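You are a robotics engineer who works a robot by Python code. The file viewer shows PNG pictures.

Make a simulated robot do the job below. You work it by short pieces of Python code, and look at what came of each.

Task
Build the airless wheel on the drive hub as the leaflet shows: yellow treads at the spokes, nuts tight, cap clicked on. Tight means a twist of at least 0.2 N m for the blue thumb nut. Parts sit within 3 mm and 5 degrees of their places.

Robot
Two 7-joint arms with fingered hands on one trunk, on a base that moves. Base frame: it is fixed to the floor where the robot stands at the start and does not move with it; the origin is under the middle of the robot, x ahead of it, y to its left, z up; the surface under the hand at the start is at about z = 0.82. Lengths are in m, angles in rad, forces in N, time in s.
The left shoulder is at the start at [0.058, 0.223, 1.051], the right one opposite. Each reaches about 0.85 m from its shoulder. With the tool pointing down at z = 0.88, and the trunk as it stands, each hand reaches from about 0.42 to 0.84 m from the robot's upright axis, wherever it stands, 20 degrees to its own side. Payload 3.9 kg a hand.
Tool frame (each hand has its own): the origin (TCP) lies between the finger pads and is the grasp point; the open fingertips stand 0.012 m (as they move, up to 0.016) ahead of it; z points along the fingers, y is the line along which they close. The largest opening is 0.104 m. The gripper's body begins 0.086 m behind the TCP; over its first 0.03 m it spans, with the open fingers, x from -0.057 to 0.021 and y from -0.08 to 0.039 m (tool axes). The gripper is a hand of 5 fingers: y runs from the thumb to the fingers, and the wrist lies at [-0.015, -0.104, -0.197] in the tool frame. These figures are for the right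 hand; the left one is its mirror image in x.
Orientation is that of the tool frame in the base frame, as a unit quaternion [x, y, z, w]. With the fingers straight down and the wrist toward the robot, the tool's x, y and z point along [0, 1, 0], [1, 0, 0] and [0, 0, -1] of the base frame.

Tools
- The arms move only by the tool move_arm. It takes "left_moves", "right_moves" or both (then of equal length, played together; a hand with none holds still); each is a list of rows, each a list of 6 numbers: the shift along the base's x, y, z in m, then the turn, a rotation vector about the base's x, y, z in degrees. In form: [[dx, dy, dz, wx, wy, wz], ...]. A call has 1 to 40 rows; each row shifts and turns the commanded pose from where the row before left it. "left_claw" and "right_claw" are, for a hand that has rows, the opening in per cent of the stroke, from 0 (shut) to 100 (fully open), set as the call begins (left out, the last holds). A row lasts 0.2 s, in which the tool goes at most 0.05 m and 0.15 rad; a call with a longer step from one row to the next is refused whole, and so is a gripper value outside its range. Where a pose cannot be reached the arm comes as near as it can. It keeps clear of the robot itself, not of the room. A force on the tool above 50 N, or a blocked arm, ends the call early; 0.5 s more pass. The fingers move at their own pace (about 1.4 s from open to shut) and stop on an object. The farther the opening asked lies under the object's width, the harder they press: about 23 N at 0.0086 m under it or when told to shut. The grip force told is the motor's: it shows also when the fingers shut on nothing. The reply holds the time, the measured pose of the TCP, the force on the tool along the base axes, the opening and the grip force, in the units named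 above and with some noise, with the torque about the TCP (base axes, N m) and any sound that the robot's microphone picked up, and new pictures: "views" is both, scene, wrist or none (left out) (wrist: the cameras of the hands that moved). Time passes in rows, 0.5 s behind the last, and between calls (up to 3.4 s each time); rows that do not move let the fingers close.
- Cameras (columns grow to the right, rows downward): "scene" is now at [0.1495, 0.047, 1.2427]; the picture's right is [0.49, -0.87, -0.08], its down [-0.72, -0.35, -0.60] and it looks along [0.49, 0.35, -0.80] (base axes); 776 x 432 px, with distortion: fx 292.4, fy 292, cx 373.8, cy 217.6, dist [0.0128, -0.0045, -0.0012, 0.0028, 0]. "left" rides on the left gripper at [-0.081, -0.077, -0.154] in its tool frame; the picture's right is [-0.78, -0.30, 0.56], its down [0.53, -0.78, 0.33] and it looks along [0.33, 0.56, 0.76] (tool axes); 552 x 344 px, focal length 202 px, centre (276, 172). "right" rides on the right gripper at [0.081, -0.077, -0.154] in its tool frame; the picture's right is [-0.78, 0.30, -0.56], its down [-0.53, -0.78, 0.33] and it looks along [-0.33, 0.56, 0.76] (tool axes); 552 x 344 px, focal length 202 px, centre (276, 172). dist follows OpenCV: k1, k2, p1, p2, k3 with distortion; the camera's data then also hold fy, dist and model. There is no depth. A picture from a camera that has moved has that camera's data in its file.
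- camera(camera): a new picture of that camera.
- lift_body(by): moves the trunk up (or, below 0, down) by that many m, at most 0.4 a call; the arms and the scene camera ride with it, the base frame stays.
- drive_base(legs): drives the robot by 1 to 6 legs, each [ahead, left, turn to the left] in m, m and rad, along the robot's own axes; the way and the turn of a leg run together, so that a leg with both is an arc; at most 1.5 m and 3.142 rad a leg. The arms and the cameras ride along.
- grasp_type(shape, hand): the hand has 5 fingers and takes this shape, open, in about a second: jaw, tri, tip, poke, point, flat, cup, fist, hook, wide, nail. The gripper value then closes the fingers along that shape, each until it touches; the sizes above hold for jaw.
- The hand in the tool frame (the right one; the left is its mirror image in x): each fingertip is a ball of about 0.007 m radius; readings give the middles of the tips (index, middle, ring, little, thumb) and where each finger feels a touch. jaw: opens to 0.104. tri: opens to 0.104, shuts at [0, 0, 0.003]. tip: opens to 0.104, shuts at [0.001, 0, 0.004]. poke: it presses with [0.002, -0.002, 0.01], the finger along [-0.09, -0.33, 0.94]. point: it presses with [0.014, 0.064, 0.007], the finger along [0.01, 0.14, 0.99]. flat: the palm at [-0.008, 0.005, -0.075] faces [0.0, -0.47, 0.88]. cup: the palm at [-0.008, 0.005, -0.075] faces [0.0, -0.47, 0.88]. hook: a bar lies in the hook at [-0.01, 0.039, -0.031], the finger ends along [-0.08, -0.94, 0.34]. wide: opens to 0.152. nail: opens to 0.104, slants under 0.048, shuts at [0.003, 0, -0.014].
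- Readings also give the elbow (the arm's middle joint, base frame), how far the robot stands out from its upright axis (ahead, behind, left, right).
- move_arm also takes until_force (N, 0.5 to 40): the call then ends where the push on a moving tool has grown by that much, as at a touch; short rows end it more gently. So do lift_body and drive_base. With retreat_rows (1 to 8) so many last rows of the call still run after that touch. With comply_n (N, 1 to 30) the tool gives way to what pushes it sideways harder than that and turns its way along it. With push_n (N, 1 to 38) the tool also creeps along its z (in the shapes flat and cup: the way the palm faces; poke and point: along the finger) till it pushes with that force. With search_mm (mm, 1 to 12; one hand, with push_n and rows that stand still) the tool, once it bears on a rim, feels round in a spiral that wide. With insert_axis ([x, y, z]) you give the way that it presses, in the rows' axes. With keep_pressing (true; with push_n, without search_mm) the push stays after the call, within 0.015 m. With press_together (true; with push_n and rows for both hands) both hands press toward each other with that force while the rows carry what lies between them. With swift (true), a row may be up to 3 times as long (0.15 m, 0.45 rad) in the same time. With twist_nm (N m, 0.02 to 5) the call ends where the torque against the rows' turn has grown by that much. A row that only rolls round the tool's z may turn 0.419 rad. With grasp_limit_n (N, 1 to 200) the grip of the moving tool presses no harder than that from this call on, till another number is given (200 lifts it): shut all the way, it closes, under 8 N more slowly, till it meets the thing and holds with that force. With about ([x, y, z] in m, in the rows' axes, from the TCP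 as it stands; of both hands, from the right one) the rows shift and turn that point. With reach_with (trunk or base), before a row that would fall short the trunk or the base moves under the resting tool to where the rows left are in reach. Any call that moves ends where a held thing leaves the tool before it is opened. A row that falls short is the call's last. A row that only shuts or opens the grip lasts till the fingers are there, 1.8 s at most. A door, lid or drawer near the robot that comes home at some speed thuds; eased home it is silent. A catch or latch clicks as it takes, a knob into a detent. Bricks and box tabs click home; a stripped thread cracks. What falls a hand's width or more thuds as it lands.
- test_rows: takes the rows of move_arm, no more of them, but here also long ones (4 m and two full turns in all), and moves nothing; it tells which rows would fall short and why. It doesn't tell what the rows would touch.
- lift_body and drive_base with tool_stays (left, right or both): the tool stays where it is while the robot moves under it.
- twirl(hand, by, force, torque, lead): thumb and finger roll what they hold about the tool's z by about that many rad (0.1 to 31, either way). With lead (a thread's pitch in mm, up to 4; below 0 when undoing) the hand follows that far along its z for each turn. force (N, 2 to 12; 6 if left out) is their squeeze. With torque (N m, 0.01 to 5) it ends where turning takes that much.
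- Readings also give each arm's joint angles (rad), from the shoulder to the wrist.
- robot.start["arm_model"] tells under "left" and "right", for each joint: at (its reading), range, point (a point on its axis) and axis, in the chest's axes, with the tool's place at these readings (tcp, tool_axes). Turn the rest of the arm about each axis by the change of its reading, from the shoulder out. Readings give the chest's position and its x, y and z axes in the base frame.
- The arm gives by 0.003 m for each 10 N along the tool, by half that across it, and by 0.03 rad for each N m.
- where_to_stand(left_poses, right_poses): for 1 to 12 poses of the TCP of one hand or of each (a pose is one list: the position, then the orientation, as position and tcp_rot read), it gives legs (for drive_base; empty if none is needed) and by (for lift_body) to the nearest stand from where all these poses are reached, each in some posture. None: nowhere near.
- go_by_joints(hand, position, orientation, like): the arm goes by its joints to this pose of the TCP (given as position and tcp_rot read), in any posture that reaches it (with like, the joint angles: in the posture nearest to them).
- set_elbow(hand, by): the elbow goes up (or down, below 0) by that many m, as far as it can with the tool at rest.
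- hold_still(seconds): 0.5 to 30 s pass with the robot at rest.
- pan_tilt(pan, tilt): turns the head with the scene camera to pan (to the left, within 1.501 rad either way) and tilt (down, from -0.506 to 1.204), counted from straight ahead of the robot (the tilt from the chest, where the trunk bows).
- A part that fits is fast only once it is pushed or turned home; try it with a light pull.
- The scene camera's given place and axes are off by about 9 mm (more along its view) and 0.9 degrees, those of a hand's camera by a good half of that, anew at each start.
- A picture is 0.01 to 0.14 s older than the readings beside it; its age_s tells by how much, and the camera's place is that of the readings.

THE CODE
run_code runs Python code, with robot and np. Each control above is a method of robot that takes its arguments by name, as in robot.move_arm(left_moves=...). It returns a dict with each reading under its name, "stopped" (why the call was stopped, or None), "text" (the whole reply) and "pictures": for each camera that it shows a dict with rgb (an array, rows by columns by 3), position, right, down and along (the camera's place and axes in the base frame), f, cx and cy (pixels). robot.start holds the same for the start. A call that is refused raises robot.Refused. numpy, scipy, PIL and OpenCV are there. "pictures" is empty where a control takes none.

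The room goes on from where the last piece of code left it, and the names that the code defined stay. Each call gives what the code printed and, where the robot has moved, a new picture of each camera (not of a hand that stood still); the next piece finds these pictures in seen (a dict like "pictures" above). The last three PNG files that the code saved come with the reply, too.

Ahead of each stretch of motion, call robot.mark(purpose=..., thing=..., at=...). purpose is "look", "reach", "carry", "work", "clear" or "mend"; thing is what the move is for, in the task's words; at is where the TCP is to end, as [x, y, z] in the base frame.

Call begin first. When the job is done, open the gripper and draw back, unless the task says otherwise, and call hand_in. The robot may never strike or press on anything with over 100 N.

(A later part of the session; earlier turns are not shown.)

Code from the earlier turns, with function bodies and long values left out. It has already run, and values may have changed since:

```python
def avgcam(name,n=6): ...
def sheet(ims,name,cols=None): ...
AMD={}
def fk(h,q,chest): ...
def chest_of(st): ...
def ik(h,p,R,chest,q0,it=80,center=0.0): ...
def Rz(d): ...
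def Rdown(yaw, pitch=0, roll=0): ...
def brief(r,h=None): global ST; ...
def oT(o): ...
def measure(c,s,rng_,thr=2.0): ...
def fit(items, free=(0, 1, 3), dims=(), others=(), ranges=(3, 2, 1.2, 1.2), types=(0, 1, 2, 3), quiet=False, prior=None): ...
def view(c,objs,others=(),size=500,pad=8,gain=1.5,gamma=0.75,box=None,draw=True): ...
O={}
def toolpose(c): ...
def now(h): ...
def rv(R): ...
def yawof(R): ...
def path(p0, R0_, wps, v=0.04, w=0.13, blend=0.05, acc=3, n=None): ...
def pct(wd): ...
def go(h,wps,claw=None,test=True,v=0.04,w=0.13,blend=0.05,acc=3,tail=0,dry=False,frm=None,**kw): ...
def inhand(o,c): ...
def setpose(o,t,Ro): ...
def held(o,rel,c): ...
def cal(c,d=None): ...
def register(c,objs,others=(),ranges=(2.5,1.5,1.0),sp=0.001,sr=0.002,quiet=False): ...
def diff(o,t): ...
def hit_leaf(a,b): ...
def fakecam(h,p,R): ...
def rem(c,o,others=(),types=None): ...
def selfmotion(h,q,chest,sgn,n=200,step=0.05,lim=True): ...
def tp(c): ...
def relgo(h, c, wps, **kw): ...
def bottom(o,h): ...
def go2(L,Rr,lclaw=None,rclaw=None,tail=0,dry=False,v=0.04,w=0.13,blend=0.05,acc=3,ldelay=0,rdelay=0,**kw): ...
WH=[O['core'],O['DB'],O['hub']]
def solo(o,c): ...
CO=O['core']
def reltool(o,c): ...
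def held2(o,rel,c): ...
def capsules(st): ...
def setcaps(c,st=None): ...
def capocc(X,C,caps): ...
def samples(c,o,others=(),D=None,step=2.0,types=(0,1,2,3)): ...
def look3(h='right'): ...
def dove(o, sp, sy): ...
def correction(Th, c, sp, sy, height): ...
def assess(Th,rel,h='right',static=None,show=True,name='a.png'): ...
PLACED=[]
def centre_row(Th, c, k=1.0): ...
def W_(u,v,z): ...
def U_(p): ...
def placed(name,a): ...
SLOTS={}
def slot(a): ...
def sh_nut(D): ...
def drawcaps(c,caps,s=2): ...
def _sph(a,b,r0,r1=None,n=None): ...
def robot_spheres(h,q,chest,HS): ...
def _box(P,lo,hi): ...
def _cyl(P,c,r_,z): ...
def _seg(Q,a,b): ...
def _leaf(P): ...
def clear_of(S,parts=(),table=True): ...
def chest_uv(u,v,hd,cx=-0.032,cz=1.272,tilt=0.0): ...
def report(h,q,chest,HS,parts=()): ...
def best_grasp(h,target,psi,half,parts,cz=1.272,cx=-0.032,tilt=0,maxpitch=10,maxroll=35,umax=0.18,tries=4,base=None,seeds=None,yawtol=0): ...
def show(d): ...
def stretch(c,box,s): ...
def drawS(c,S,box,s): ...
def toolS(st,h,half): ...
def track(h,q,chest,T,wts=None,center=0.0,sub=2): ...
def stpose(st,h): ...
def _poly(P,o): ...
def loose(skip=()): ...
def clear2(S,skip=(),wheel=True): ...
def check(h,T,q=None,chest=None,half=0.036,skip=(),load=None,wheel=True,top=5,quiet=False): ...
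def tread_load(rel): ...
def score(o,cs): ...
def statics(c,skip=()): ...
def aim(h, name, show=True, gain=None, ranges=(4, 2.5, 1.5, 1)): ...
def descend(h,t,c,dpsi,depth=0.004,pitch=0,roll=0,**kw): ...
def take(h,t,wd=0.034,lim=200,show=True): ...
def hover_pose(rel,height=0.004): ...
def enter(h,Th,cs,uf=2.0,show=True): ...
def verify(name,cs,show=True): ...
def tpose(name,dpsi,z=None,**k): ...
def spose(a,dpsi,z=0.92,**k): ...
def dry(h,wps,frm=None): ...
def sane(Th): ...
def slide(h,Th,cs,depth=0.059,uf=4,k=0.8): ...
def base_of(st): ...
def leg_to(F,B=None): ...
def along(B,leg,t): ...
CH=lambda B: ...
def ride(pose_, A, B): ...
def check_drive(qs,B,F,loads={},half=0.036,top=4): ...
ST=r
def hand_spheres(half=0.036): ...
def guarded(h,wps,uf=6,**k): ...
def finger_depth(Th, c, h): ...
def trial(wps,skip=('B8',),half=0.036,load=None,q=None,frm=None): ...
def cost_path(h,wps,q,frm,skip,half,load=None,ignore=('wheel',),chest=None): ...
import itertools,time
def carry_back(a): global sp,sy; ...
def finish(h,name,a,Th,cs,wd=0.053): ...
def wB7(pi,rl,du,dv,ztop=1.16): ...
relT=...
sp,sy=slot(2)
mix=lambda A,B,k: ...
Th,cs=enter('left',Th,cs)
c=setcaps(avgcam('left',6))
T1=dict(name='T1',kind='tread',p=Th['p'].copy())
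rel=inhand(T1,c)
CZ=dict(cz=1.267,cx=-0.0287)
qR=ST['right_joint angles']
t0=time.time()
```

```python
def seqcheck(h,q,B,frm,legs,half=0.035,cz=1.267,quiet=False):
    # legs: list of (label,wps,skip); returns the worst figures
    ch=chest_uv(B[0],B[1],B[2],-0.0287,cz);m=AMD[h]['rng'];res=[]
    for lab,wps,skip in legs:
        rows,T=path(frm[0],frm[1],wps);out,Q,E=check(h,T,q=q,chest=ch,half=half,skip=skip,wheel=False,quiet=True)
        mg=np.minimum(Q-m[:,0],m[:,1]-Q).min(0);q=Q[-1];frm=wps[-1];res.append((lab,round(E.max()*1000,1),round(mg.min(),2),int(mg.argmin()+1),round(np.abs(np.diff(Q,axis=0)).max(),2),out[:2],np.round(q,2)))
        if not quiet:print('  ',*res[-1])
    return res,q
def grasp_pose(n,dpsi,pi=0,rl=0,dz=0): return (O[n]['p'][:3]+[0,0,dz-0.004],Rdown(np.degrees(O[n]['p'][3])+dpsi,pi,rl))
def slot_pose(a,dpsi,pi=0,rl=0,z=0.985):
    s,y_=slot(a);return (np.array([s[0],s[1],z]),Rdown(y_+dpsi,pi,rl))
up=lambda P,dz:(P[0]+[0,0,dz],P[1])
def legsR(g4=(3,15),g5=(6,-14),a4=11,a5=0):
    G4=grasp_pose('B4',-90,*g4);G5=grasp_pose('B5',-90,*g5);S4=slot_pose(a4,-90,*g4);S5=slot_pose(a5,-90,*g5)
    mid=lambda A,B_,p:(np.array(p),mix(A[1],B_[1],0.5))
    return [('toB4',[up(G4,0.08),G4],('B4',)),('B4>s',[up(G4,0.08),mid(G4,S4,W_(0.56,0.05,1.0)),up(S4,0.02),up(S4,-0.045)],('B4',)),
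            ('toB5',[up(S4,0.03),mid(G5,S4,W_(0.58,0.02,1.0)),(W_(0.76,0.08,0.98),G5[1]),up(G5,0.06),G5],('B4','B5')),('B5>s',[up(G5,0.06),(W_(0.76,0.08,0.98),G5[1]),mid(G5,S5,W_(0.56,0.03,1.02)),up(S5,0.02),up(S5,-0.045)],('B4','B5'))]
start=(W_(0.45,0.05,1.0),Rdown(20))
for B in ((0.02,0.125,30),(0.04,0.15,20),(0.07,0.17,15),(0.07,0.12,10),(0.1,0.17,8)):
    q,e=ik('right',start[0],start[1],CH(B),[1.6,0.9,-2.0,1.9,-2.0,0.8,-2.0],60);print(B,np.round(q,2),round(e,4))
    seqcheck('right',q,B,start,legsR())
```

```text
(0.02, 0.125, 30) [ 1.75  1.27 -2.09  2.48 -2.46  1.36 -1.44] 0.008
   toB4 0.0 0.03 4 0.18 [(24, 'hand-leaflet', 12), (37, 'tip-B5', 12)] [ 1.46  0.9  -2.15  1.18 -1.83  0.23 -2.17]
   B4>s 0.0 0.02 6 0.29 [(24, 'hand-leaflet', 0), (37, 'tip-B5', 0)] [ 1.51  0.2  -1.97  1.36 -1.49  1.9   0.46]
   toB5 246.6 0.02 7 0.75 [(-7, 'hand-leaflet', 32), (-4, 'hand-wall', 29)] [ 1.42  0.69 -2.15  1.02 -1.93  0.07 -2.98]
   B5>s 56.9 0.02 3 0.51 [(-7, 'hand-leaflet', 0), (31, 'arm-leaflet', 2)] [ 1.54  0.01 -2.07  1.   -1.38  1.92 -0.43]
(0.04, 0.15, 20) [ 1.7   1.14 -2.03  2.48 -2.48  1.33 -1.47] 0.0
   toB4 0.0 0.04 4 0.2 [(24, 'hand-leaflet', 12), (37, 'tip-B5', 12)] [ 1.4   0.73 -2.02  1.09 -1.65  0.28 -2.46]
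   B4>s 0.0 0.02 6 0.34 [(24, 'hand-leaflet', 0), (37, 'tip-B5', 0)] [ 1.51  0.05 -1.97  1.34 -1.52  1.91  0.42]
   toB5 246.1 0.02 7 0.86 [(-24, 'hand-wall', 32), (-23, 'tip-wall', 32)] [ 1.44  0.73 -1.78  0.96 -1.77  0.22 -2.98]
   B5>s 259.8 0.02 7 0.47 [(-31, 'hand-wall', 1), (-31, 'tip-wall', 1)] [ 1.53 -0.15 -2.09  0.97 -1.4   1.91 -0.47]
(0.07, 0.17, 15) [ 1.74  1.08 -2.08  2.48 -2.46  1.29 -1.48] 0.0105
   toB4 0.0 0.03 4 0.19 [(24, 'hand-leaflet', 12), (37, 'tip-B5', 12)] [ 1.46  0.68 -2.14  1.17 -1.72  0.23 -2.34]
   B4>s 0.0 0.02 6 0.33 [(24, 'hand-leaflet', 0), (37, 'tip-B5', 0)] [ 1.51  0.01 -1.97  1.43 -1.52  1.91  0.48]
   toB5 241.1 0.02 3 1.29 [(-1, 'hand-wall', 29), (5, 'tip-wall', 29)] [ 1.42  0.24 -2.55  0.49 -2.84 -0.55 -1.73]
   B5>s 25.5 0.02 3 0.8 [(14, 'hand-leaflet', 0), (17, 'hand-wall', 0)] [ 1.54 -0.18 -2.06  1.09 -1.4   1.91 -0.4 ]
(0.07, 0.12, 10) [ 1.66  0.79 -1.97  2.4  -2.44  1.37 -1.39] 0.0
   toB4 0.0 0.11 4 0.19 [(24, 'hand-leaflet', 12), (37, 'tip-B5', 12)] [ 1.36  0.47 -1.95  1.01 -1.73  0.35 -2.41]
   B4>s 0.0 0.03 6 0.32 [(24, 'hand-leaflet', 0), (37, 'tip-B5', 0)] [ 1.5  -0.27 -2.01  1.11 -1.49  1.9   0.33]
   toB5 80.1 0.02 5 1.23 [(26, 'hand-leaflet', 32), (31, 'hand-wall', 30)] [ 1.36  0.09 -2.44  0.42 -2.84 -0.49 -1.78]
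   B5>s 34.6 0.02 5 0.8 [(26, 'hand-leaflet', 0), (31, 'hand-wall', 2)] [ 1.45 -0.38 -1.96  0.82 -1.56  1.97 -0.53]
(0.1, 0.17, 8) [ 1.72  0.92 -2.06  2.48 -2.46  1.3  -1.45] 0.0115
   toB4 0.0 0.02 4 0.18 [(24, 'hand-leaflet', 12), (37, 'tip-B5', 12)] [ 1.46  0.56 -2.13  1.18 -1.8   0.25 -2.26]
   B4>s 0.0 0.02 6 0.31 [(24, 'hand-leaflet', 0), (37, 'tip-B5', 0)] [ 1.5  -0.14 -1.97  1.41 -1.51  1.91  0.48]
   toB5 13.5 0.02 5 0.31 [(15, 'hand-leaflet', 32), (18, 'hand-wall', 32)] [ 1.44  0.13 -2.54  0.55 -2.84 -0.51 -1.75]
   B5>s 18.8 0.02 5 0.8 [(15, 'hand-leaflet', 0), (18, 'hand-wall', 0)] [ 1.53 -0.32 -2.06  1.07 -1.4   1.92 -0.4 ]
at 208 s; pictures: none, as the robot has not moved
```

```python
BF=base_of(ST);tg=O['B5']['p'][:3]-[0,0,0.004]
for base in (tuple(BF),(0.142,0.26,-15),(0.1,0.2,0),(0.044,0.2,0)):
    for mr in (20,28):
        print(base,mr,end=' ');show(best_grasp('right',tg,-10.2,0.029,['B4','D2'],base=base,seeds=[qR],tries=1,maxroll=mr,maxpitch=15,**CZ))
p_,R_,pts,axs=fk('right',qR,chest_of(ST));print(np.round([U_(x) for x in pts],3))
print(np.linalg.norm(pts[3]-pts[1]),np.linalg.norm(pts[5]-pts[3]))
```

```text
(np.float64(0.1413256616245132), np.float64(0.28560412279462954), np.float64(-24.50741490921979)) 20 h=right psi=-10 clear=-32 base=(0.141, 0.286, -25.0) pitch=10 roll=20 q=[ 1.15 -0.25 -1.64  0.45 -2.36  0.42 -1.98] near=[(-28, 'arm-leaflet'), (-21, 'hand-leaflet'), (20, 'hand-wall'), (20, 'tip-wall')]
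(np.float64(0.1413256616245132), np.float64(0.28560412279462954), np.float64(-24.50741490921979)) 28 h=right psi=-10 clear=-8 base=(0.141, 0.286, -25.0) pitch=9 roll=28 q=[ 1.18 -0.21 -1.83  0.45 -2.    0.25 -2.06] near=[(-4, 'arm-leaflet'), (2, 'hand-leaflet'), (20, 'hand-wall'), (20, 'tip-wall')]
(0.142, 0.26, -15) 20 h=right psi=-10 clear=-10 base=(0.142, 0.26, -15.0) pitch=-6 roll=20 q=[ 1.23 -0.13 -1.63  0.45 -1.9   0.65 -2.21] near=[(-6, 'arm-leaflet'), (13, 'hand-wall'), (14, 'tip-wall'), (15, 'hand-leaflet')]
(0.142, 0.26, -15) 28 h=right psi=-10 clear=13 base=(0.142, 0.26, -15.0) pitch=-8 roll=28 q=[ 1.2  -0.09 -1.54  0.45 -1.78  0.6  -2.33] near=[(13, 'hand-wall'), (15, 'tip-wall'), (17, 'arm-leaflet'), (24, 'hand-B4')]
(0.1, 0.2, 0) 20 h=right psi=-10 clear=-41 base=(0.1, 0.2, 0.0) pitch=4 roll=8 q=[ 1.4  -0.08 -2.27  0.59 -1.91  0.66 -1.61] near=[(-37, 'arm-leaflet'), (-8, 'hand-leaflet'), (16, 'hand-wall'), (16, 'tip-wall')]
(0.1, 0.2, 0) 28 h=right psi=-10 clear=-41 base=(0.1, 0.2, 0.0) pitch=4 roll=8 q=[ 1.4  -0.08 -2.27  0.59 -1.91  0.66 -1.61] near=[(-37, 'arm-leaflet'), (-8, 'hand-leaflet'), (16, 'hand-wall'), (16, 'tip-wall')]
(0.044, 0.2, 0) 20 None
(0.044, 0.2, 0) 28 None
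[[ 0.087  0.139  1.266]
 [ 0.058  0.076  1.266]
 [ 0.068 -0.019  1.288]
 [ 0.109 -0.24   1.337]
 [ 0.19  -0.19   1.309]
 [ 0.331 -0.054  1.247]
 [ 0.364 -0.05   1.203]]
0.3282577587606396 0.30299624478498816
at 208 s; pictures: none, as the robot has not moved
```

```python
def legsR2(g4,g5,d4=0,a4=11,a5=0):
    G4=grasp_pose('B4',d4,*g4);G5=grasp_pose('B5',-90,*g5);S4=slot_pose(a4,d4,*g4);S5=slot_pose(a5,-90,*g5)
    mid=lambda A,B_,p:(np.array(p),mix(A[1],B_[1],0.5))
    return up(G4,0.1),[('toB4',[G4],('B4',)),('B4>s',[up(G4,0.06),mid(G4,S4,W_(0.58,0.04,1.0)),up(S4,0.02),up(S4,-0.045)],('B4',)),
            ('toB5',[up(S4,0.03),mid(G5,S4,W_(0.58,0.02,1.0)),(W_(0.76,0.08,0.96),G5[1]),up(G5,0.04),G5],('B4','B5')),('B5>s',[up(G5,0.04),(W_(0.76,0.08,0.96),G5[1]),mid(G5,S5,W_(0.56,0.02,1.02)),up(S5,0.02),up(S5,-0.045)],('B4','B5'))]
for B in ((0.06,0.17,20),(0.09,0.2,12),(0.05,0.2,25)):
  for g5 in ((0,-14),(-8,-14)):
    st,L=legsR2((0,0),g5)
    q,e=ik('right',st[0],st[1],CH(B),[1.5,0.7,-1.9,1.1,2.0,-0.6,-1.4],60);print(B,g5,np.round(q,2),round(e,4))
    seqcheck('right',q,B,st,L)
```

```text
(0.06, 0.17, 20) (0, -14) [ 1.43  0.4  -1.72  0.18  2.39 -1.52 -1.8 ] 0.0057
   toB4 22.5 0.14 4 0.17 [(14, 'hand-leaflet', 5), (14, 'tip-leaflet', 5)] [ 1.25  0.39 -1.57  0.18  2.28 -1.36 -1.89]
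   B4>s 19.8 0.02 5 0.54 [(14, 'hand-leaflet', 0), (14, 'tip-leaflet', 0)] [ 1.66  0.34 -2.12  2.05  0.95 -1.56  2.47]
   toB5 0.0 0.02 3 0.66 [(0, 'hand-leaflet', 19), (14, 'hand-wall', 18)] [ 1.31  0.42 -1.84  0.54  2.3  -0.61 -1.21]
   B5>s 0.0 0.06 3 0.6 [(0, 'hand-leaflet', 0), (14, 'hand-wall', 1)] [ 1.57  0.01 -2.03  1.25  1.75 -1.82  2.79]
(0.06, 0.17, 20) (-8, -14) [ 1.43  0.4  -1.72  0.18  2.39 -1.52 -1.8 ] 0.0057
   toB4 22.5 0.14 4 0.17 [(14, 'hand-leaflet', 5), (14, 'tip-leaflet', 5)] [ 1.25  0.39 -1.57  0.18  2.28 -1.36 -1.89]
   B4>s 19.8 0.02 5 0.54 [(14, 'hand-leaflet', 0), (14, 'tip-leaflet', 0)] [ 1.66  0.34 -2.12  2.05  0.95 -1.56  2.47]
   toB5 0.0 0.07 3 0.43 [(-15, 'hand-leaflet', 20), (12, 'hand-wall', 19)] [ 1.33  0.29 -1.91  0.36  2.24 -0.74 -1.15]
   B5>s 0.0 0.02 3 0.38 [(-15, 'hand-leaflet', 0), (12, 'hand-wall', 1)] [ 1.73  0.02 -2.23  1.36  1.96 -1.54  2.73]
(0.09, 0.2, 12) (0, -14) [ 1.43  0.27 -1.73  0.14  2.37 -1.55 -1.84] 0.0051
   toB4 21.8 0.1 4 0.06 [(13, 'hand-leaflet', 5), (13, 'tip-leaflet', 5)] [ 1.27  0.26 -1.7   0.14  2.37 -1.39 -1.93]
   B4>s 19.0 0.1 4 0.52 [(13, 'hand-leaflet', 0), (13, 'tip-leaflet', 0)] [ 1.51  0.34 -1.98  2.11  0.83 -1.7   2.36]
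   toB5 0.0 0.22 4 0.55 [(0, 'hand-leaflet', 18), (14, 'hand-wall', 18)] [ 1.31  0.34 -1.8   0.59  2.21 -0.62 -1.2 ]
   B5>s 0.0 0.03 3 0.59 [(0, 'hand-leaflet', 0), (14, 'hand-wall', 1)] [ 1.57 -0.07 -2.02  1.34  1.73 -1.82  2.82]
(0.09, 0.2, 12) (-8, -14) [ 1.43  0.27 -1.73  0.14  2.37 -1.55 -1.84] 0.0051
   toB4 21.8 0.1 4 0.06 [(13, 'hand-leaflet', 5), (13, 'tip-leaflet', 5)] [ 1.27  0.26 -1.7   0.14  2.37 -1.39 -1.93]
   B4>s 19.0 0.1 4 0.52 [(13, 'hand-leaflet', 0), (13, 'tip-leaflet', 0)] [ 1.51  0.34 -1.98  2.11  0.83 -1.7   2.36]
   toB5 0.0 0.24 4 0.37 [(-15, 'hand-leaflet', 20), (12, 'hand-wall', 19)] [ 1.32  0.23 -1.82  0.45  2.08 -0.74 -1.12]
   B5>s 0.0 0.2 3 0.35 [(-15, 'hand-leaflet', 0), (12, 'hand-wall', 1)] [ 1.67 -0.01 -2.09  1.44  1.83 -1.62  2.79]
(0.05, 0.2, 25) (0, -14) [ 1.42  0.56 -1.73  0.21  2.41 -1.55 -1.84] 0.0002
   toB4 18.5 0.03 4 0.24 [(15, 'hand-leaflet', 5), (15, 'tip-leaflet', 5)] [ 1.25  0.59 -1.68  0.3   2.41 -1.34 -1.9 ]
   B4>s 15.7 0.18 4 0.38 [(15, 'hand-leaflet', 0), (15, 'tip-leaflet', 0)] [ 1.44  0.63 -1.91  2.17  0.77 -1.75  2.34]
   toB5 0.0 0.17 4 0.4 [(0, 'hand-leaflet', 18), (14, 'hand-wall', 19)] [ 1.28  0.64 -1.74  0.7   2.18 -0.6  -1.17]
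   B5>s 0.0 0.02 6 0.43 [(0, 'hand-leaflet', 0), (14, 'hand-wall', 1)] [ 1.5   0.25 -1.9   1.44  1.63 -1.9   2.87]
(0.05, 0.2, 25) (-8, -14) [ 1.42  0.56 -1.73  0.21  2.41 -1.55 -1.84] 0.0002
   toB4 18.5 0.03 4 0.24 [(15, 'hand-leaflet', 5), (15, 'tip-leaflet', 5)] [ 1.25  0.59 -1.68  0.3   2.41 -1.34 -1.9 ]
   B4>s 15.7 0.18 4 0.38 [(15, 'hand-leaflet', 0), (15, 'tip-leaflet', 0)] [ 1.44  0.63 -1.91  2.17  0.77 -1.75  2.34]
   toB5 0.0 0.19 4 0.32 [(-15, 'hand-leaflet', 20), (12, 'hand-wall', 20)] [ 1.31  0.55 -1.77  0.61  2.03 -0.7  -1.05]
   B5>s 0.0 0.14 6 0.31 [(-15, 'hand-leaflet', 0), (12, 'hand-wall', 1)] [ 1.53  0.34 -1.9   1.53  1.65 -1.77  2.85]
at 208 s; pictures: none, as the robot has not moved
```

```python
t0=time.time()
tg=O['N3']['p'][:3]*[1,1,0]+[0,0,0.834]
sdL=[[1.3,0.87,-1.8,0.9,2.27,-1.13,-1.59]]
_loose=O['B4'],O['B5']
for h,psi in (('left',-90),('left',-60),('right',100),('right',70)):
    for mp,mr in ((3,3),(12,12),(25,12),(35,20)):
        print(h,psi,mp,mr,end=' ');show(best_grasp(h,tg,psi,0.026,[],seeds=sdL,tries=1,maxroll=mr,maxpitch=mp,yawtol=40,umax=0.17,**CZ))
print(time.time()-t0)
```

```text
left -90 3 3 h=left psi=-83 clear=12 base=(0.169, 0.305, -23.0) pitch=-3 roll=3 q=[ 1.43  0.62 -2.24  0.96  2.74 -0.65 -1.54] near=[(12, 'hand-wall'), (13, 'hand-leaflet'), (16, 'arm-leaflet'), (16, 'arm-wall')]
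left -90 12 12 h=left psi=-105 clear=18 base=(0.169, 0.305, -22.0) pitch=-12 roll=12 q=[ 1.48  0.54 -2.29  0.97  2.6  -0.7  -1.81] near=[(16, 'hand-table'), (18, 'hand-leaflet'), (22, 'arm-leaflet'), (22, 'arm-wall')]
left -90 25 12 h=left psi=-120 clear=27 base=(0.165, 0.3, -25.0) pitch=-23 roll=12 q=[ 1.56  0.56 -2.41  1.07  2.43 -0.68 -1.84] near=[(8, 'hand-table'), (27, 'hand-leaflet'), (31, 'arm-leaflet'), (31, 'arm-wall')]
left -90 35 20 h=left psi=-122 clear=28 base=(0.163, 0.305, -29.0) pitch=-20 roll=16 q=[ 1.56  0.69 -2.4   1.16  2.46 -0.62 -1.96] near=[(10, 'hand-table'), (28, 'hand-leaflet'), (32, 'arm-leaflet'), (32, 'arm-wall')]
left -60 3 3 h=left psi=-83 clear=12 base=(0.162, 0.307, -28.0) pitch=-3 roll=3 q=[ 1.4   0.76 -2.14  1.03  2.62 -0.63 -1.47] near=[(12, 'hand-wall'), (13, 'hand-leaflet'), (16, 'arm-leaflet'), (16, 'arm-wall')]
left -60 12 12 h=left psi=-84 clear=14 base=(0.123, 0.282, -29.0) pitch=-12 roll=4 q=[ 1.47  0.65 -2.37  0.82  2.74 -0.73 -1.52] near=[(14, 'hand-leaflet'), (14, 'hand-wall'), (17, 'hand-table'), (18, 'arm-leaflet')]
left -60 25 12 h=left psi=-100 clear=17 base=(0.129, 0.257, -26.0) pitch=-18 roll=8 q=[ 1.5   0.58 -2.45  0.83  2.69 -0.78 -1.76] near=[(12, 'hand-table'), (17, 'hand-leaflet'), (21, 'arm-leaflet'), (21, 'arm-wall')]
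left -60 35 20 h=left psi=-100 clear=17 base=(0.141, 0.273, -28.0) pitch=-19 roll=7 q=[ 1.45  0.7  -2.19  0.96  2.32 -0.77 -1.53] near=[(12, 'hand-table'), (17, 'hand-leaflet'), (21, 'arm-leaflet'), (21, 'arm-wall')]
right 100 3 3 h=right psi=99 clear=12 base=(0.17, 0.171, 34.0) pitch=-3 roll=-3 q=[ 1.33  0.46 -2.    0.82  2.36 -0.6  -1.08] near=[(12, 'hand-wall'), (13, 'hand-leaflet'), (16, 'arm-leaflet'), (16, 'arm-wall')]
right 100 12 12 h=right psi=60 clear=-58 base=(0.003, 0.349, 27.0) pitch=12 roll=-12 q=[ 1.12  0.51 -1.59  0.45  2.32 -0.33 -1.12] near=[(-58, 'hand-leaflet'), (-45, 'arm-leaflet'), (13, 'hand-table'), (20, 'hand-wall')]
right 100 25 12 h=right psi=100 clear=14 base=(0.11, 0.335, 34.0) pitch=-14 roll=-4 q=[ 1.45  0.62 -2.33  0.78  2.64 -0.73 -1.37] near=[(14, 'hand-leaflet'), (14, 'hand-wall'), (15, 'hand-table'), (18, 'arm-leaflet')]
right 100 35 20 h=right psi=100 clear=14 base=(0.154, 0.311, 34.0) pitch=-14 roll=-4 q=[ 1.31  0.77 -1.86  1.06  1.94 -0.75 -0.93] near=[(14, 'hand-leaflet'), (14, 'hand-wall'), (15, 'hand-table'), (18, 'arm-leaflet')]
right 70 3 3 h=right psi=99 clear=12 base=(0.165, 0.234, 32.0) pitch=-3 roll=-3 q=[ 1.34  0.59 -1.99  0.94  2.36 -0.6  -1.15] near=[(12, 'hand-wall'), (13, 'hand-leaflet'), (16, 'arm-leaflet'), (16, 'arm-wall')]
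right 70 12 12 h=right psi=100 clear=14 base=(0.122, 0.328, 33.0) pitch=-12 roll=-4 q=[ 1.42  0.66 -2.2   0.85  2.5  -0.71 -1.3 ] near=[(14, 'hand-leaflet'), (14, 'hand-wall'), (17, 'hand-table'), (18, 'arm-leaflet')]
right 70 25 12 h=right psi=110 clear=16 base=(0.124, 0.326, 33.0) pitch=-18 roll=-6 q=[ 1.42  0.61 -2.17  0.84  2.33 -0.78 -1.34] near=[(12, 'hand-table'), (16, 'hand-leaflet'), (20, 'arm-leaflet'), (20, 'arm-wall')]
right 70 35 20 h=right psi=110 clear=16 base=(0.124, 0.326, 33.0) pitch=-18 roll=-6 q=[ 1.42  0.61 -2.17  0.84  2.33 -0.78 -1.34] near=[(12, 'hand-table'), (16, 'hand-leaflet'), (20, 'arm-leaflet'), (20, 'arm-wall')]
19.39501976966858
at 208 s; pictures: none, as the robot has not moved
```

```python
HB=(-0.065,0.205,0.0);BF=base_of(ST)
pL,RL=now('left');wl=[(pL+[0,0,0.05],RL),(np.array([0.40,0.44,1.03]),Rdown(-125))]
rows,T=path(pL,RL,wl);o,QL,E=check('left',T)
check_drive({'left':QL[-1],'right':np.array(ST['right_joint angles'])},BF,HB)
fl=ride(wl[-1],BF,HB);fr=ride(now('right'),BF,HB);print(np.round(fl[0],3),yawof(fl[1]),np.round(fr[0],3),yawof(fr[1]))
def job(n,d,a,pi=0,rl=0,via=None):
    G=grasp_pose(n,d,pi,rl);S=slot_pose(a,d,pi,rl);m=(G[0]+S[0])/2;m[2]=1.0
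    return [('to'+n,[up(G,0.11),G],(n,)),(n+'>%d'%a,[up(G,0.11),up(S,0.02),up(S,-0.047)],(n,))],up(S,0.02)
def chain(jobs):
    L=[];prev=None;done=()
    for j in jobs:
        l,ex=job(*j)
        if prev is not None:l[0]=(l[0][0],[prev]+l[0][1],l[0][2])
        L+=[(a,b_,c_+done) for a,b_,c_ in l];prev=ex;done+=(j[0],)
    return L
print('left');seqcheck('left',QL[-1],HB,fl,chain([('B6',90,5)]));seqcheck('left',QL[-1],HB,fl,chain([('B6',90,6)]))
print('right');seqcheck('right',np.array(ST['right_joint angles']),HB,fr,chain([('B1',0,11),('B2',90,6),('B3',90,9)]))
print('right');seqcheck('right',np.array(ST['right_joint angles']),HB,fr,chain([('B2',180,6),('B1',90,9),('B3',0,11)]));
```

```text
check left [(-18, 'tip-wheel', 0), (0, 'hand-wheel', 0), (103, 'tip-table', 0), (110, 'hand-leaflet', 0), (110, 'tip-leaflet', 0)] ikerr 0.0 q_end [ 1.68  1.35 -1.84  2.27  2.07 -1.11 -1.16] margin 0.24 j 4
 drive [-0.186 -0.123  0.428] [(79, 'left-wheel'), (91, 'right-B1'), (92, 'left-B6'), (114, 'right-wheel')]
[0.123 0.443 1.03 ] -100.49258509078022 [0.317 0.09  1.051] 39.93663686411951
left
   toB6 0.0 0.24 4 0.09 [(43, 'tip-table', 11), (50, 'tip-bench', 11)] [ 1.39  1.37 -2.01  1.67  2.27 -0.67 -1.42]
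   B6>5 0.0 0.51 4 0.12 [(43, 'tip-table', 0), (50, 'tip-bench', 0)] [ 1.5   0.66 -1.9   1.83  1.95 -0.75 -0.94]
   toB6 0.0 0.24 4 0.09 [(43, 'tip-table', 11), (50, 'tip-bench', 11)] [ 1.39  1.37 -2.01  1.67  2.27 -0.67 -1.42]
   B6>6 0.0 0.37 4 0.16 [(43, 'tip-table', 0), (50, 'tip-bench', 0)] [ 1.51  0.59 -1.94  2.    1.19 -0.59  0.24]
right
   toB1 0.0 0.09 6 0.19 [(44, 'tip-table', 20), (63, 'hand-table', 20)] [ 1.4   0.32 -2.03  1.88 -1.98  1.79 -0.1 ]
   B1>11 0.0 0.09 6 0.15 [(44, 'tip-table', 0), (55, 'hand-leaflet', 15)] [ 1.56  0.12 -1.99  1.45 -2.21  1.25 -1.3 ]
   toB2 0.0 0.14 6 0.13 [(44, 'tip-table', 18), (55, 'hand-leaflet', 0)] [ 1.45  0.82 -2.09  1.97 -2.02  1.69 -0.15]
   B2>6 0.0 0.03 6 0.12 [(44, 'tip-table', 0), (55, 'tip-N1', 0)] [ 1.48 -0.06 -1.9   1.61 -1.75  1.89 -0.11]
   toB3 0.0 0.05 6 0.18 [(35, 'hand-leaflet', 15), (35, 'tip-leaflet', 15)] [ 1.43  0.21 -2.04  1.02 -2.17  1.   -1.48]
   B3>9 0.0 0.44 5 0.15 [(35, 'hand-leaflet', 0), (35, 'tip-leaflet', 0)] [ 1.62  0.5  -2.07  1.89 -2.42  0.96 -1.59]
right
   toB2 1.1 0.02 5 0.98 [(29, 'tip-N1', 11), (44, 'tip-table', 11)] [ 0.06  1.24 -0.66  2.24 -2.84  1.07 -1.9 ]
   B2>6 0.0 0.02 5 0.16 [(29, 'tip-N1', 0), (44, 'tip-table', 0)] [ 0.81  0.38 -1.31  2.14 -2.83  1.66 -1.96]
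   toB1 3.5 0.02 5 0.54 [(44, 'tip-table', 11), (65, 'hand-table', 11)] [ 1.22  0.84 -1.94  2.23 -2.84  1.17 -1.57]
   B1>9 0.0 0.02 5 0.13 [(44, 'tip-table', 0), (65, 'hand-table', 0)] [ 1.4   0.57 -1.8   1.89 -2.47  1.1  -1.78]
   toB3 76.7 0.12 4 0.46 [(26, 'hand-leaflet', 25), (39, 'tip-leaflet', 24)] [ 1.36 -0.26 -2.43  0.15 -1.25  1.73 -0.69]
   B3>11 70.3 0.1 2 1.21 [(26, 'hand-leaflet', 0), (39, 'tip-leaflet', 1)] [ 1.48  0.15 -1.88  1.45 -2.29  1.32 -1.36]
at 208 s; pictures: none, as the robot has not moved
```

```python
robot.mark(purpose='clear',thing='black tread',at=[0.40,0.44,1.03])
r=go('left',wl,claw=0.057)
cs=look3('left');verify('B7',cs);verify('B8',cs)
sheet([view(c,[O['B7'],O['core']],WH+PLACED,size=520,gain=2.2,draw=False) for c in cs],'a.png')
print(leg_to(HB))
```

```text
t 211.3 stopped None base [0.098, 0.3044, -0.288] chest [0.0694, 0.3099, 1.2686]
left p [0.3997, 0.439, 1.0273] F [-0.6, -0.6, 0.0] M [0.01, 0.02, 0.03] w 0.0584 gf 0.1 q [1.642, 1.337, -1.817, 2.271, 2.049, -1.1, -1.141]
   left joints allow a turn about the tool's z of : [2.967, -0.698]
  at [0.4    0.4392 1.0287] err mm [ 0.  -0.8 -1.3] rot err [ 0.43 -0.21  0.04] rows 12
B7 slot 2 radial, along, top over core (mm) [ 0.   0.3 -0.1] yaw -3.5 ['left', 'scene']
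B8 slot 3 radial, along, top over core (mm) [0.5 1.9 0.2] yaw 3.9 ['left', 'scene']
[-0.1837916081265, -0.12233593836947053, 0.42773508131823257]
at 211 s; pictures: scene, left, a.png
```

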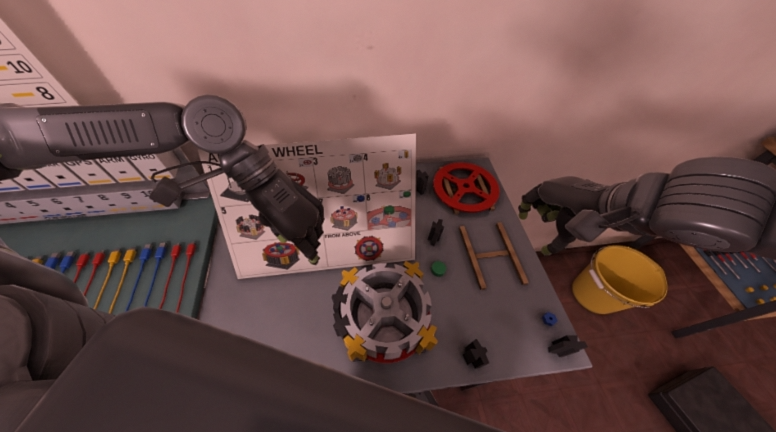

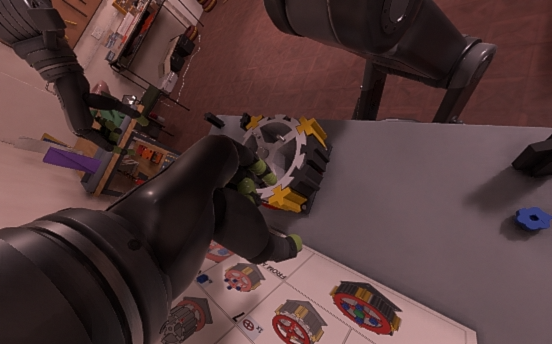

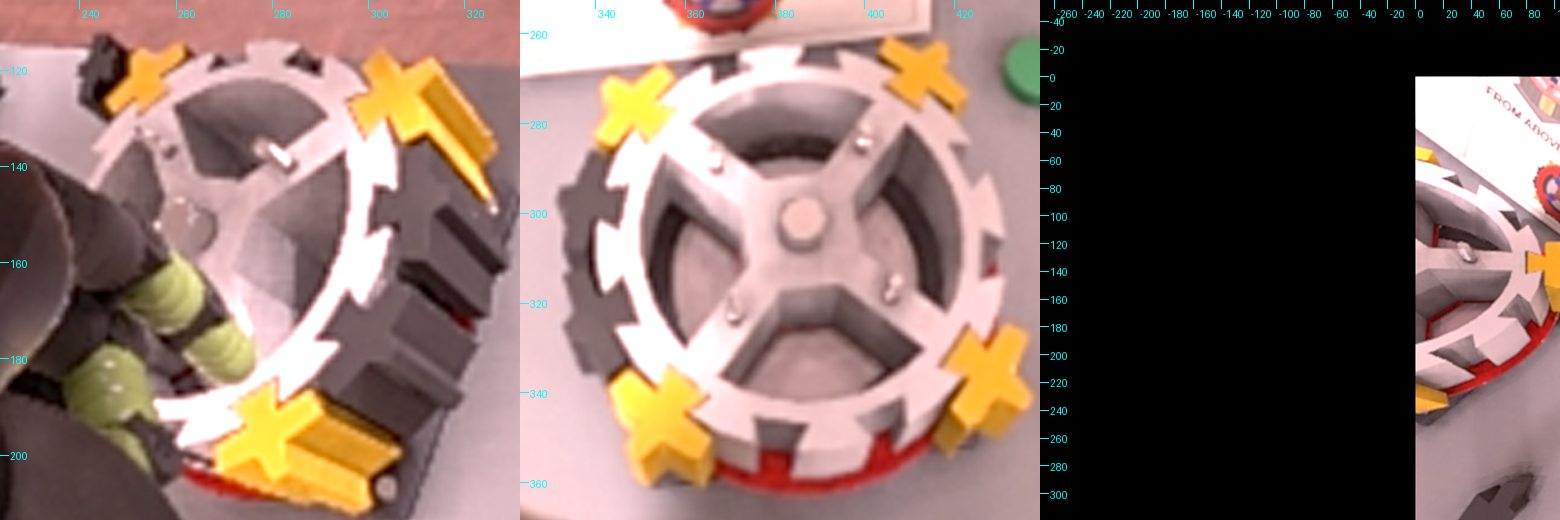

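```python
def nominal():
    for a,n in SLOTS.items():
        s,y_=slot(a);O[n]['p'][:]=np.r_[s+[0,0,0.0003],np.radians(y_),0,0]
nominal()
robot.mark(purpose='reach',thing='black tread',at=[float(x) for x in O['B1']['p'][:3]])
r=robot.drive_base(legs=[leg_to(HB)]);brief(r);print(base_of(ST))
r=robot.pan_tilt(pan=-0.12,tilt=0.8);brief(r)
```

```text
t 213.6 stopped None base [-0.0961, 0.1991, 0.13] chest [-0.1254, 0.1936, 1.2705]
left p [0.1231, 0.4443, 1.0277] F [0.6, 0.6, -0.1] M [-0.01, 0.0, -0.03] w 0.0584 gf 0.1 q [1.642, 1.337, -1.817, 2.272, 2.049, -1.1, -1.141]
right p [0.3147, 0.0904, 1.0517] F [0.7, 0.1, 0.9] M [0.04, -0.02, -0.02] w 0.0568 gf 0.1 q [2.009, 0.998, -2.161, 2.271, -2.051, 0.787, -2.215]
[-0.0678  0.2092 -0.5455]
t 214.8 stopped None base [-0.0961, 0.1992, 0.13] chest [-0.1241, 0.1951, 1.2704]
left p [0.1226, 0.4457, 1.0281] F [0.6, 0.5, 0.1] M [-0.01, 0.04, 0.0] w 0.0584 gf 0.1 q [1.641, 1.337, -1.817, 2.271, 2.049, -1.1, -1.141]
right p [0.3145, 0.0925, 1.0516] F [0.4, 0.2, 0.9] M [0.0, 0.02, -0.02] w 0.0568 gf 0.1 q [2.009, 0.998, -2.161, 2.271, -2.051, 0.787, -2.215]
at 215 s; pictures: scene, right, left
```

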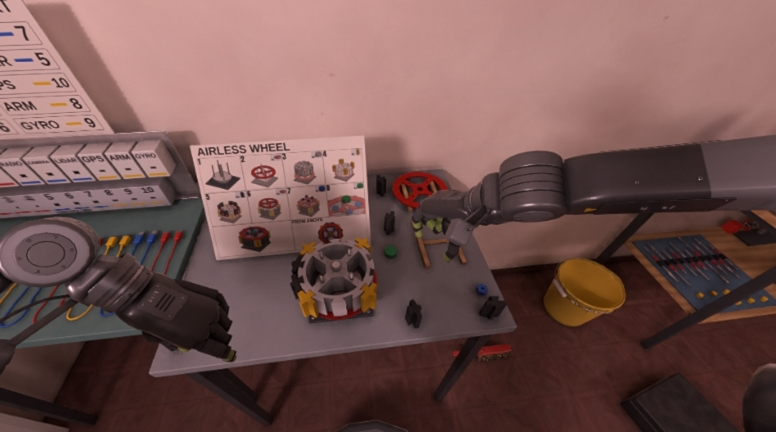

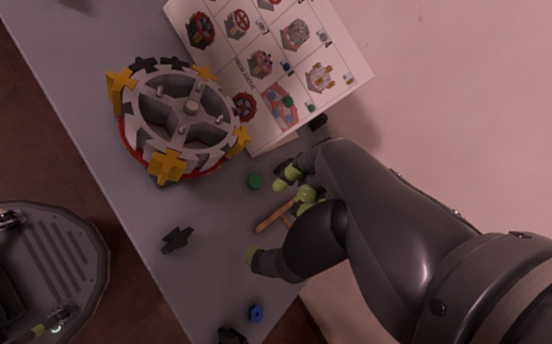

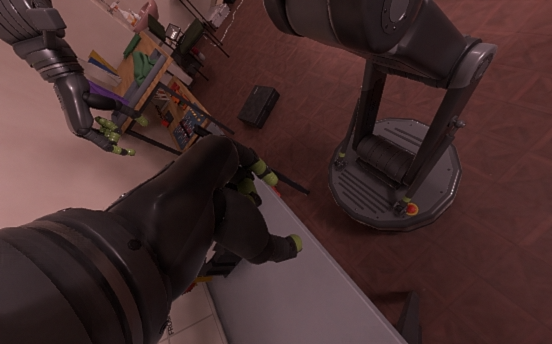

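```python
def grasp_pose(n,dpsi,pi=0,rl=0,dz=0,t=None):
    o=t or O[n];c_=o['p'][:3]+[0,0,dz-0.004]
    if dpsi%180==0:c_=c_+Rz(np.degrees(o['p'][3]))@[-0.00155,0,-0.0007]
    return (c_,Rdown(np.degrees(o['p'][3])+dpsi,pi,rl))
GL=grasp_pose('B6',90);GR=grasp_pose('B1',0,-6)
wl=[up(GL,0.08),up(GL,0.032)];wr=[up(GR,0.08),up(GR,0.032)]
for h,w,sk in(('left',wl,'B6'),('right',wr,'B1')):
    rows,T=path(*now(h),w);check(h,T,skip=(sk,))
robot.mark(purpose='reach',thing='black treads',at=[float(x) for x in GR[0]])
r=go2(wl,wr,lclaw=0.056,rclaw=0.043,tail=1,blend=0.03)
tL,cL=aim('left','B6',ranges=(6,4,2.5,1.5,1),show=False);tR,cR=aim('right','B1',ranges=(6,4,2.5,1.5,1),show=False)
sheet([view(cL,[tL],size=600,pad=25,gain=3.5),view(cR,[tR],size=600,pad=25,gain=3.5)],'a.png')
```

```text
check left [(65, 'tip-bench', 9), (75, 'tip-table', 9), (79, 'hand-bench', 9), (80, 'tip-N2', 9), (94, 'hand-table', 9)] ikerr 0.0 q_end [ 1.43  1.43 -1.96  1.74  2.18 -0.72 -1.3 ] margin 0.24 j 4
 check right [(39, 'hand-wheel', 18), (39, 'tip-wheel', 18), (71, 'tip-table', 18), (80, 'hand-B2', 18), (92, 'hand-table', 18)] ikerr 0.0 q_end [ 1.44  0.42 -1.96  1.97 -1.95  1.75 -0.16] margin 0.16 j 4
t 219.6 stopped None base [-0.0961, 0.1992, 0.13] chest [-0.1242, 0.1965, 1.2682]
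left p [0.2067, 0.6158, 0.9045] F [0.1, 1.0, 0.2] M [-0.04, 0.04, 0.0] w 0.0562 gf 0.0 q [1.442, 1.426, -1.965, 1.74, 2.175, -0.728, -1.292]
right p [0.2737, 0.1076, 0.9066] F [0.0, -0.8, -0.1] M [0.01, 0.0, -0.02] w 0.0423 gf 0.0 q [1.501, 0.414, -2.018, 1.972, -1.918, 1.703, -0.15]
   left joints allow a turn about the tool's z of : [2.443, -0.349]
   right joints allow a turn about the tool's z of : [3.84, -2.443]
   left err mm [ 0.9 -0.9 -0.1] rot [ 0.02  0.1  -0.15]
   right err mm [ 2.  -1.1  0.9] rot [-0.26 -0.18 -0.05]
B6 [0.2061 0.6146 0.8784] [-148.23    0.      0.  ] res [(119, 0.16)]
  seen minus map (array([ 0. , -0.3, -0. ]), np.float64(0.98)) in tool [-0.4 -0.9 28. ]
B1 [0.271  0.1064 0.8768] [-69.32   0.     0.  ] res [(121, 0.19)]
  seen minus map (array([-1.2, -0.7, -2.2]), np.float64(0.48)) in tool [-2.9  3.1 30.2]
at 220 s; pictures: scene, right, left, a.png
```

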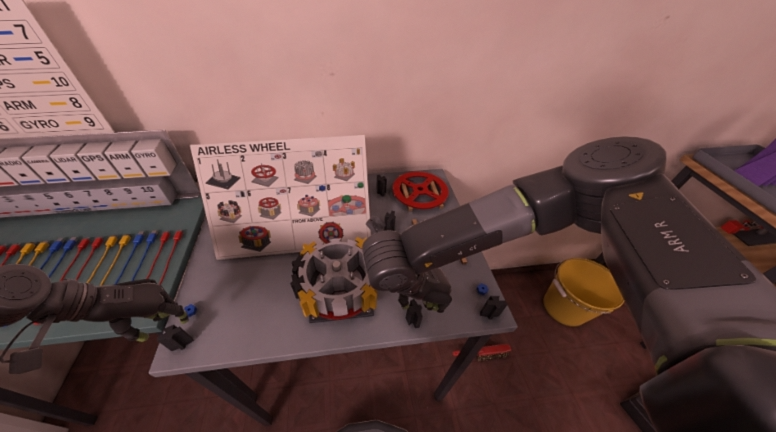

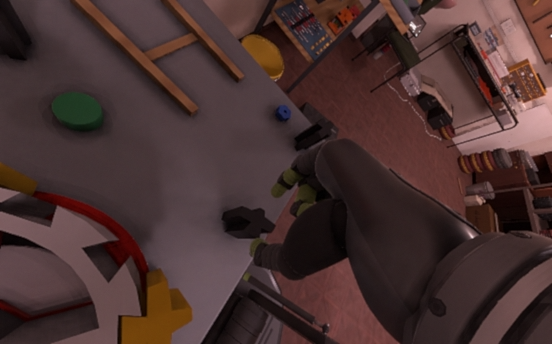

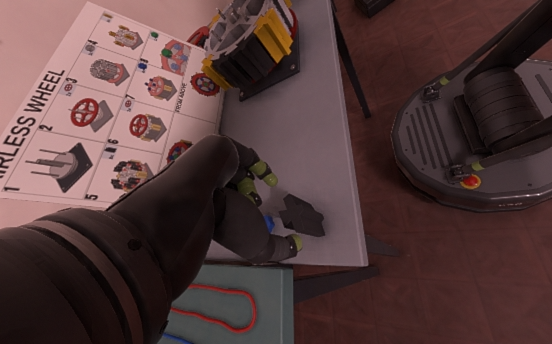

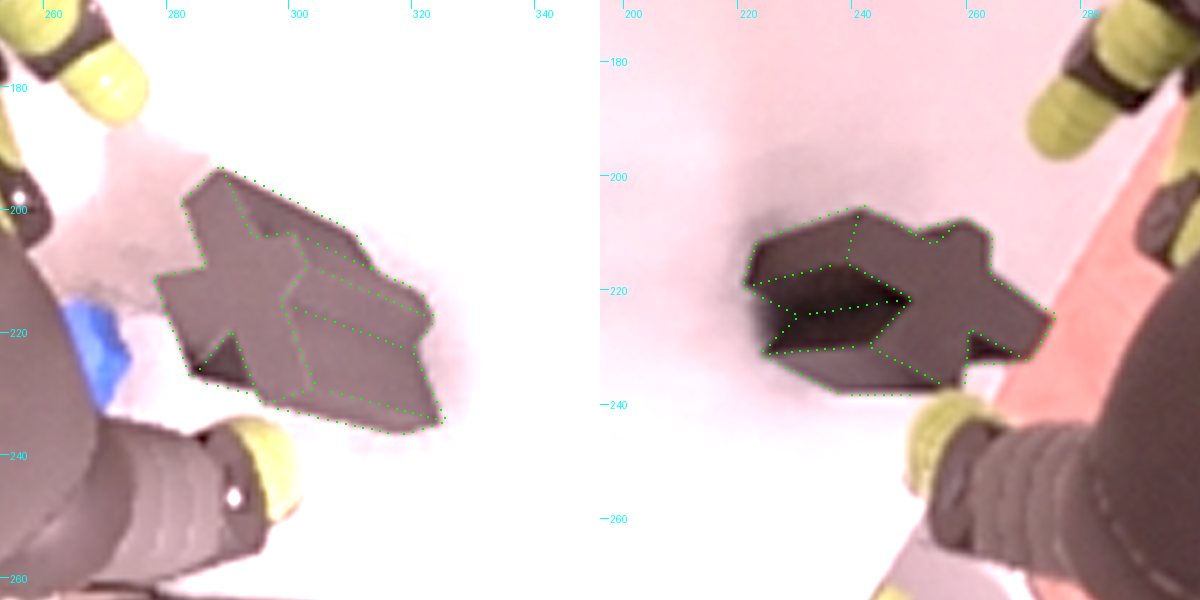

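```python
def rows_to(c,G,n=4):
    p,R=toolpose(c);return path(p,R,[G],v=0.02,acc=2,n=n)[0]+[[0.]*6]
r=robot.move_arm(left_moves=rows_to(cL,grasp_pose('B6',90,t=tL)),right_moves=rows_to(cR,grasp_pose('B1',0,-6,t=tR)));brief(r)
def pre(h,t):
    c=setcaps(avgcam(h,3));u=dict(t);u['p']=t['p'].copy();fit([(u,[c])],(0,1,2,3),ranges=(3,2,1.2),prior=[.004,.004,.0006,.1,1,1],quiet=True)
    e=reltool(u,c)[0];print('  ',h,'before closing, part in tool',np.round(e*1000,1));return u,e
def post(h,u):
    c=setcaps(avgcam(h,4));Th=dict(name='Th',kind=u['kind'],p=u['p'].copy())
    fit([(Th,[c])],(0,1,2,3,4,5),ranges=(3,2,1.2,1),prior=[.003,.003,.0007,.1,.05,.05]);print('  moved by',diff(Th,u['p']),'in tool',np.round(reltool(Th,c)[0]*1000,1))
    return Th,reltool(Th,c),view(c,[Th],size=600,pad=25,gain=3.0)
uL,eL=pre('left',tL);uR,eR=pre('right',tR)
if abs(eL[0])<0.003 and abs(eR[0])<0.002:
    r=robot.move_arm(left_moves=[[0.]*6],right_moves=[[0.]*6],left_claw=pct(0.033),right_claw=pct(0.0195));brief(r)
    ThL,relL,IL=post('left',uL);ThR,relR,IR=post('right',uR);sheet([IL,IR],'a.png')
```

```text
t 220.7 stopped None base [-0.0961, 0.1992, 0.13] chest [-0.1242, 0.1966, 1.2682]
left p [0.2062, 0.6167, 0.8739] F [-0.3, -0.3, 0.0] M [-0.01, -0.02, 0.01] w 0.0562 gf 0.0 q [1.358, 1.384, -1.97, 1.691, 2.234, -0.648, -1.365]
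right p [0.2697, 0.1081, 0.8732] F [0.5, -0.4, 0.7] M [0.01, 0.03, -0.01] w 0.0423 gf 0.0 q [1.435, 0.393, -2.058, 1.923, -1.986, 1.653, -0.143]
   left joints allow a turn about the tool's z of : [2.443, -0.349]
   right joints allow a turn about the tool's z of : [3.665, -1.222]
   left before closing, part in tool [-0.1 -0.7 -3.2]
   right before closing, part in tool [ 0.1  1.7 -5.1]
t 222.1 stopped None base [-0.0961, 0.1992, 0.13] chest [-0.1243, 0.1966, 1.2682]
left p [0.206, 0.6166, 0.8736] F [0.6, 0.1, 0.0] M [0.0, -0.04, -0.05] w 0.0362 gf 10.1 q [1.356, 1.382, -1.97, 1.689, 2.234, -0.648, -1.367]
right p [0.2698, 0.1082, 0.8732] F [-0.3, -0.5, 0.5] M [0.02, 0.01, -0.03] w 0.0238 gf 17.7 q [1.435, 0.393, -2.058, 1.923, -1.988, 1.653, -0.143]
   left_mean force : [-0.18, -0.01, 0.04]
   left_touch : [[-0.0004, 0.0219, 0.0049], None, None, None, [-0.0013, -0.0209, 0.0031]]
   right_mean force : [0.26, -0.07, 0.21]
   right_touch : [[0.0049, 0.0134, 0.0032], None, None, None, [-0.0039, -0.0153, 0.0023]]
   left joints allow a turn about the tool's z of : [2.443, -0.349]
   right joints allow a turn about the tool's z of : [3.665, -1.222]
Th [0.2082 0.6136 0.8758] [-147.68    0.41    1.52] res [(124, 0.17)]
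  moved by (array([ 2.2, -2.5, -1.8]), np.float64(0.26), array([0.41, 1.52])) in tool [ 0.5  2.7 -1.8]
Th [0.2706 0.11   0.877 ] [-69.58  -3.14  -2.78] res [(47, 0.16)]
  moved by (array([-0.8,  1.7,  0. ]), np.float64(-0.19), array([-3.14, -2.78])) in tool [-0.2 -0.2 -4.9]
at 222 s; pictures: scene, right, left, a.png
```

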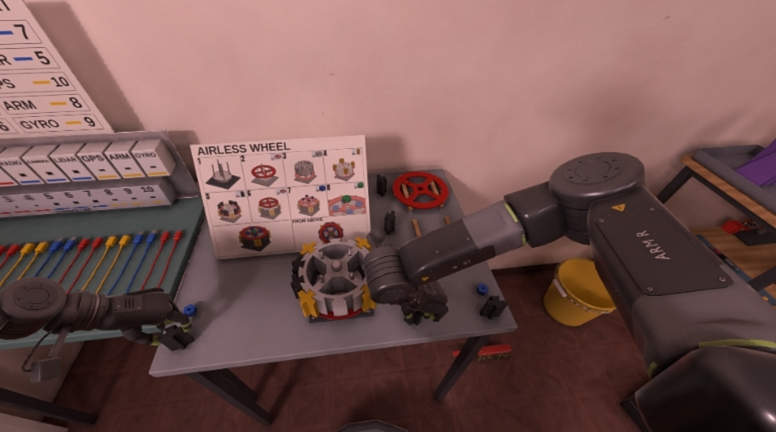

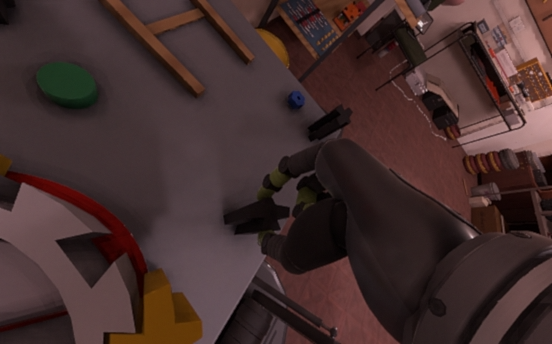

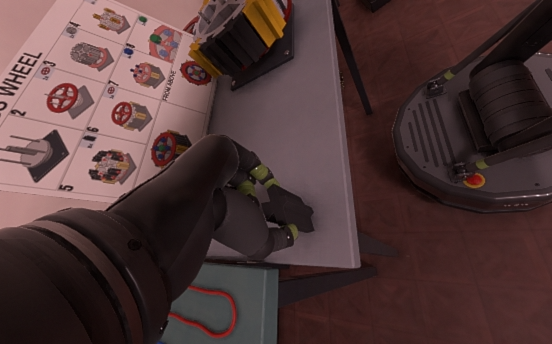

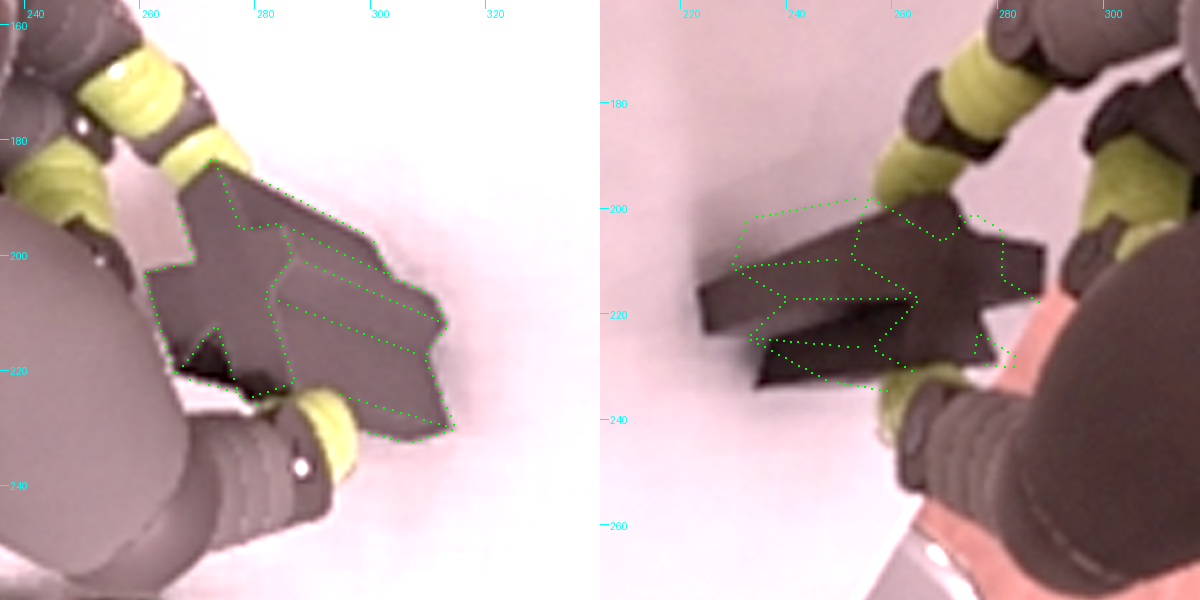

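```python
c=setcaps(avgcam('right',6));best=[]
for dy in (-50,-35,-20,20,35,50):
  for dx in (-0.003,0.003):
    T1=dict(name='T1',kind='tread',p=uR['p'].copy());T1['p'][3]+=np.radians(dy);T1['p'][0]+=dx
    fit([(T1,[c])],(0,1,3),ranges=(8,5,3),prior=[.006,.006,.001,.4,.05,.05],quiet=True)
    fit([(T1,[c])],(0,1,2,3,4,5),ranges=(3,2,1.2,1),prior=[.004,.004,.001,.2,.08,.08],quiet=True)
    s=measure(cal(c) if False else c,samples(c,T1,[]),1.0);best.append((int((s['g']>0.3).sum()),dy,T1))
best.sort(key=lambda x:-x[0])
for n,dy,T1 in best[:4]:print(n,dy,diff(T1,uR['p']))
T1=best[0][2];view(c,[T1],size=900,pad=25,gain=3.2).save('a.png');print(np.round(reltool(T1,c)[0]*1000,1));print(np.array(ST['right_fingertips'])[[0,4]])
p,R=tp(c);t_,Ro=oT(T1)
print('touch in tread frame',[np.round(Ro.T@(p+R@np.array(x)-t_)*1000,1) for x in (ST['right_touch'][0],ST['right_touch'][4])])
print('balls in tread frame',[np.round(Ro.T@(p+R@np.array(x)-t_)*1000,1) for x in np.array(ST['right_fingertips'])[[0,4]]])
```

```text
143 20 (array([4. , 2.3, 0.8]), np.float64(27.42), array([3.36, 0.7 ]))
143 20 (array([4. , 2.3, 0.8]), np.float64(27.44), array([3.36, 0.7 ]))
142 35 (array([4. , 2.3, 0.9]), np.float64(27.43), array([3.35, 0.71]))
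77 -20 (array([ 1.7,  7.5, 18. ]), np.float64(-22.79), array([-0.85,  2.75]))
[ 4.4  0.9 -5.9]
[[ 0.0053  0.0164  0.0042]
 [-0.0054 -0.0191  0.0022]]
touch in tread frame [array([10.9, -5.2, -9.6]), array([-18.5,   0.2,  -7.3])]
balls in tread frame [array([ 13.7,  -6.3, -10.8]), array([-22.6,   0.6,  -7. ])]
at 222 s; pictures: a.png
```

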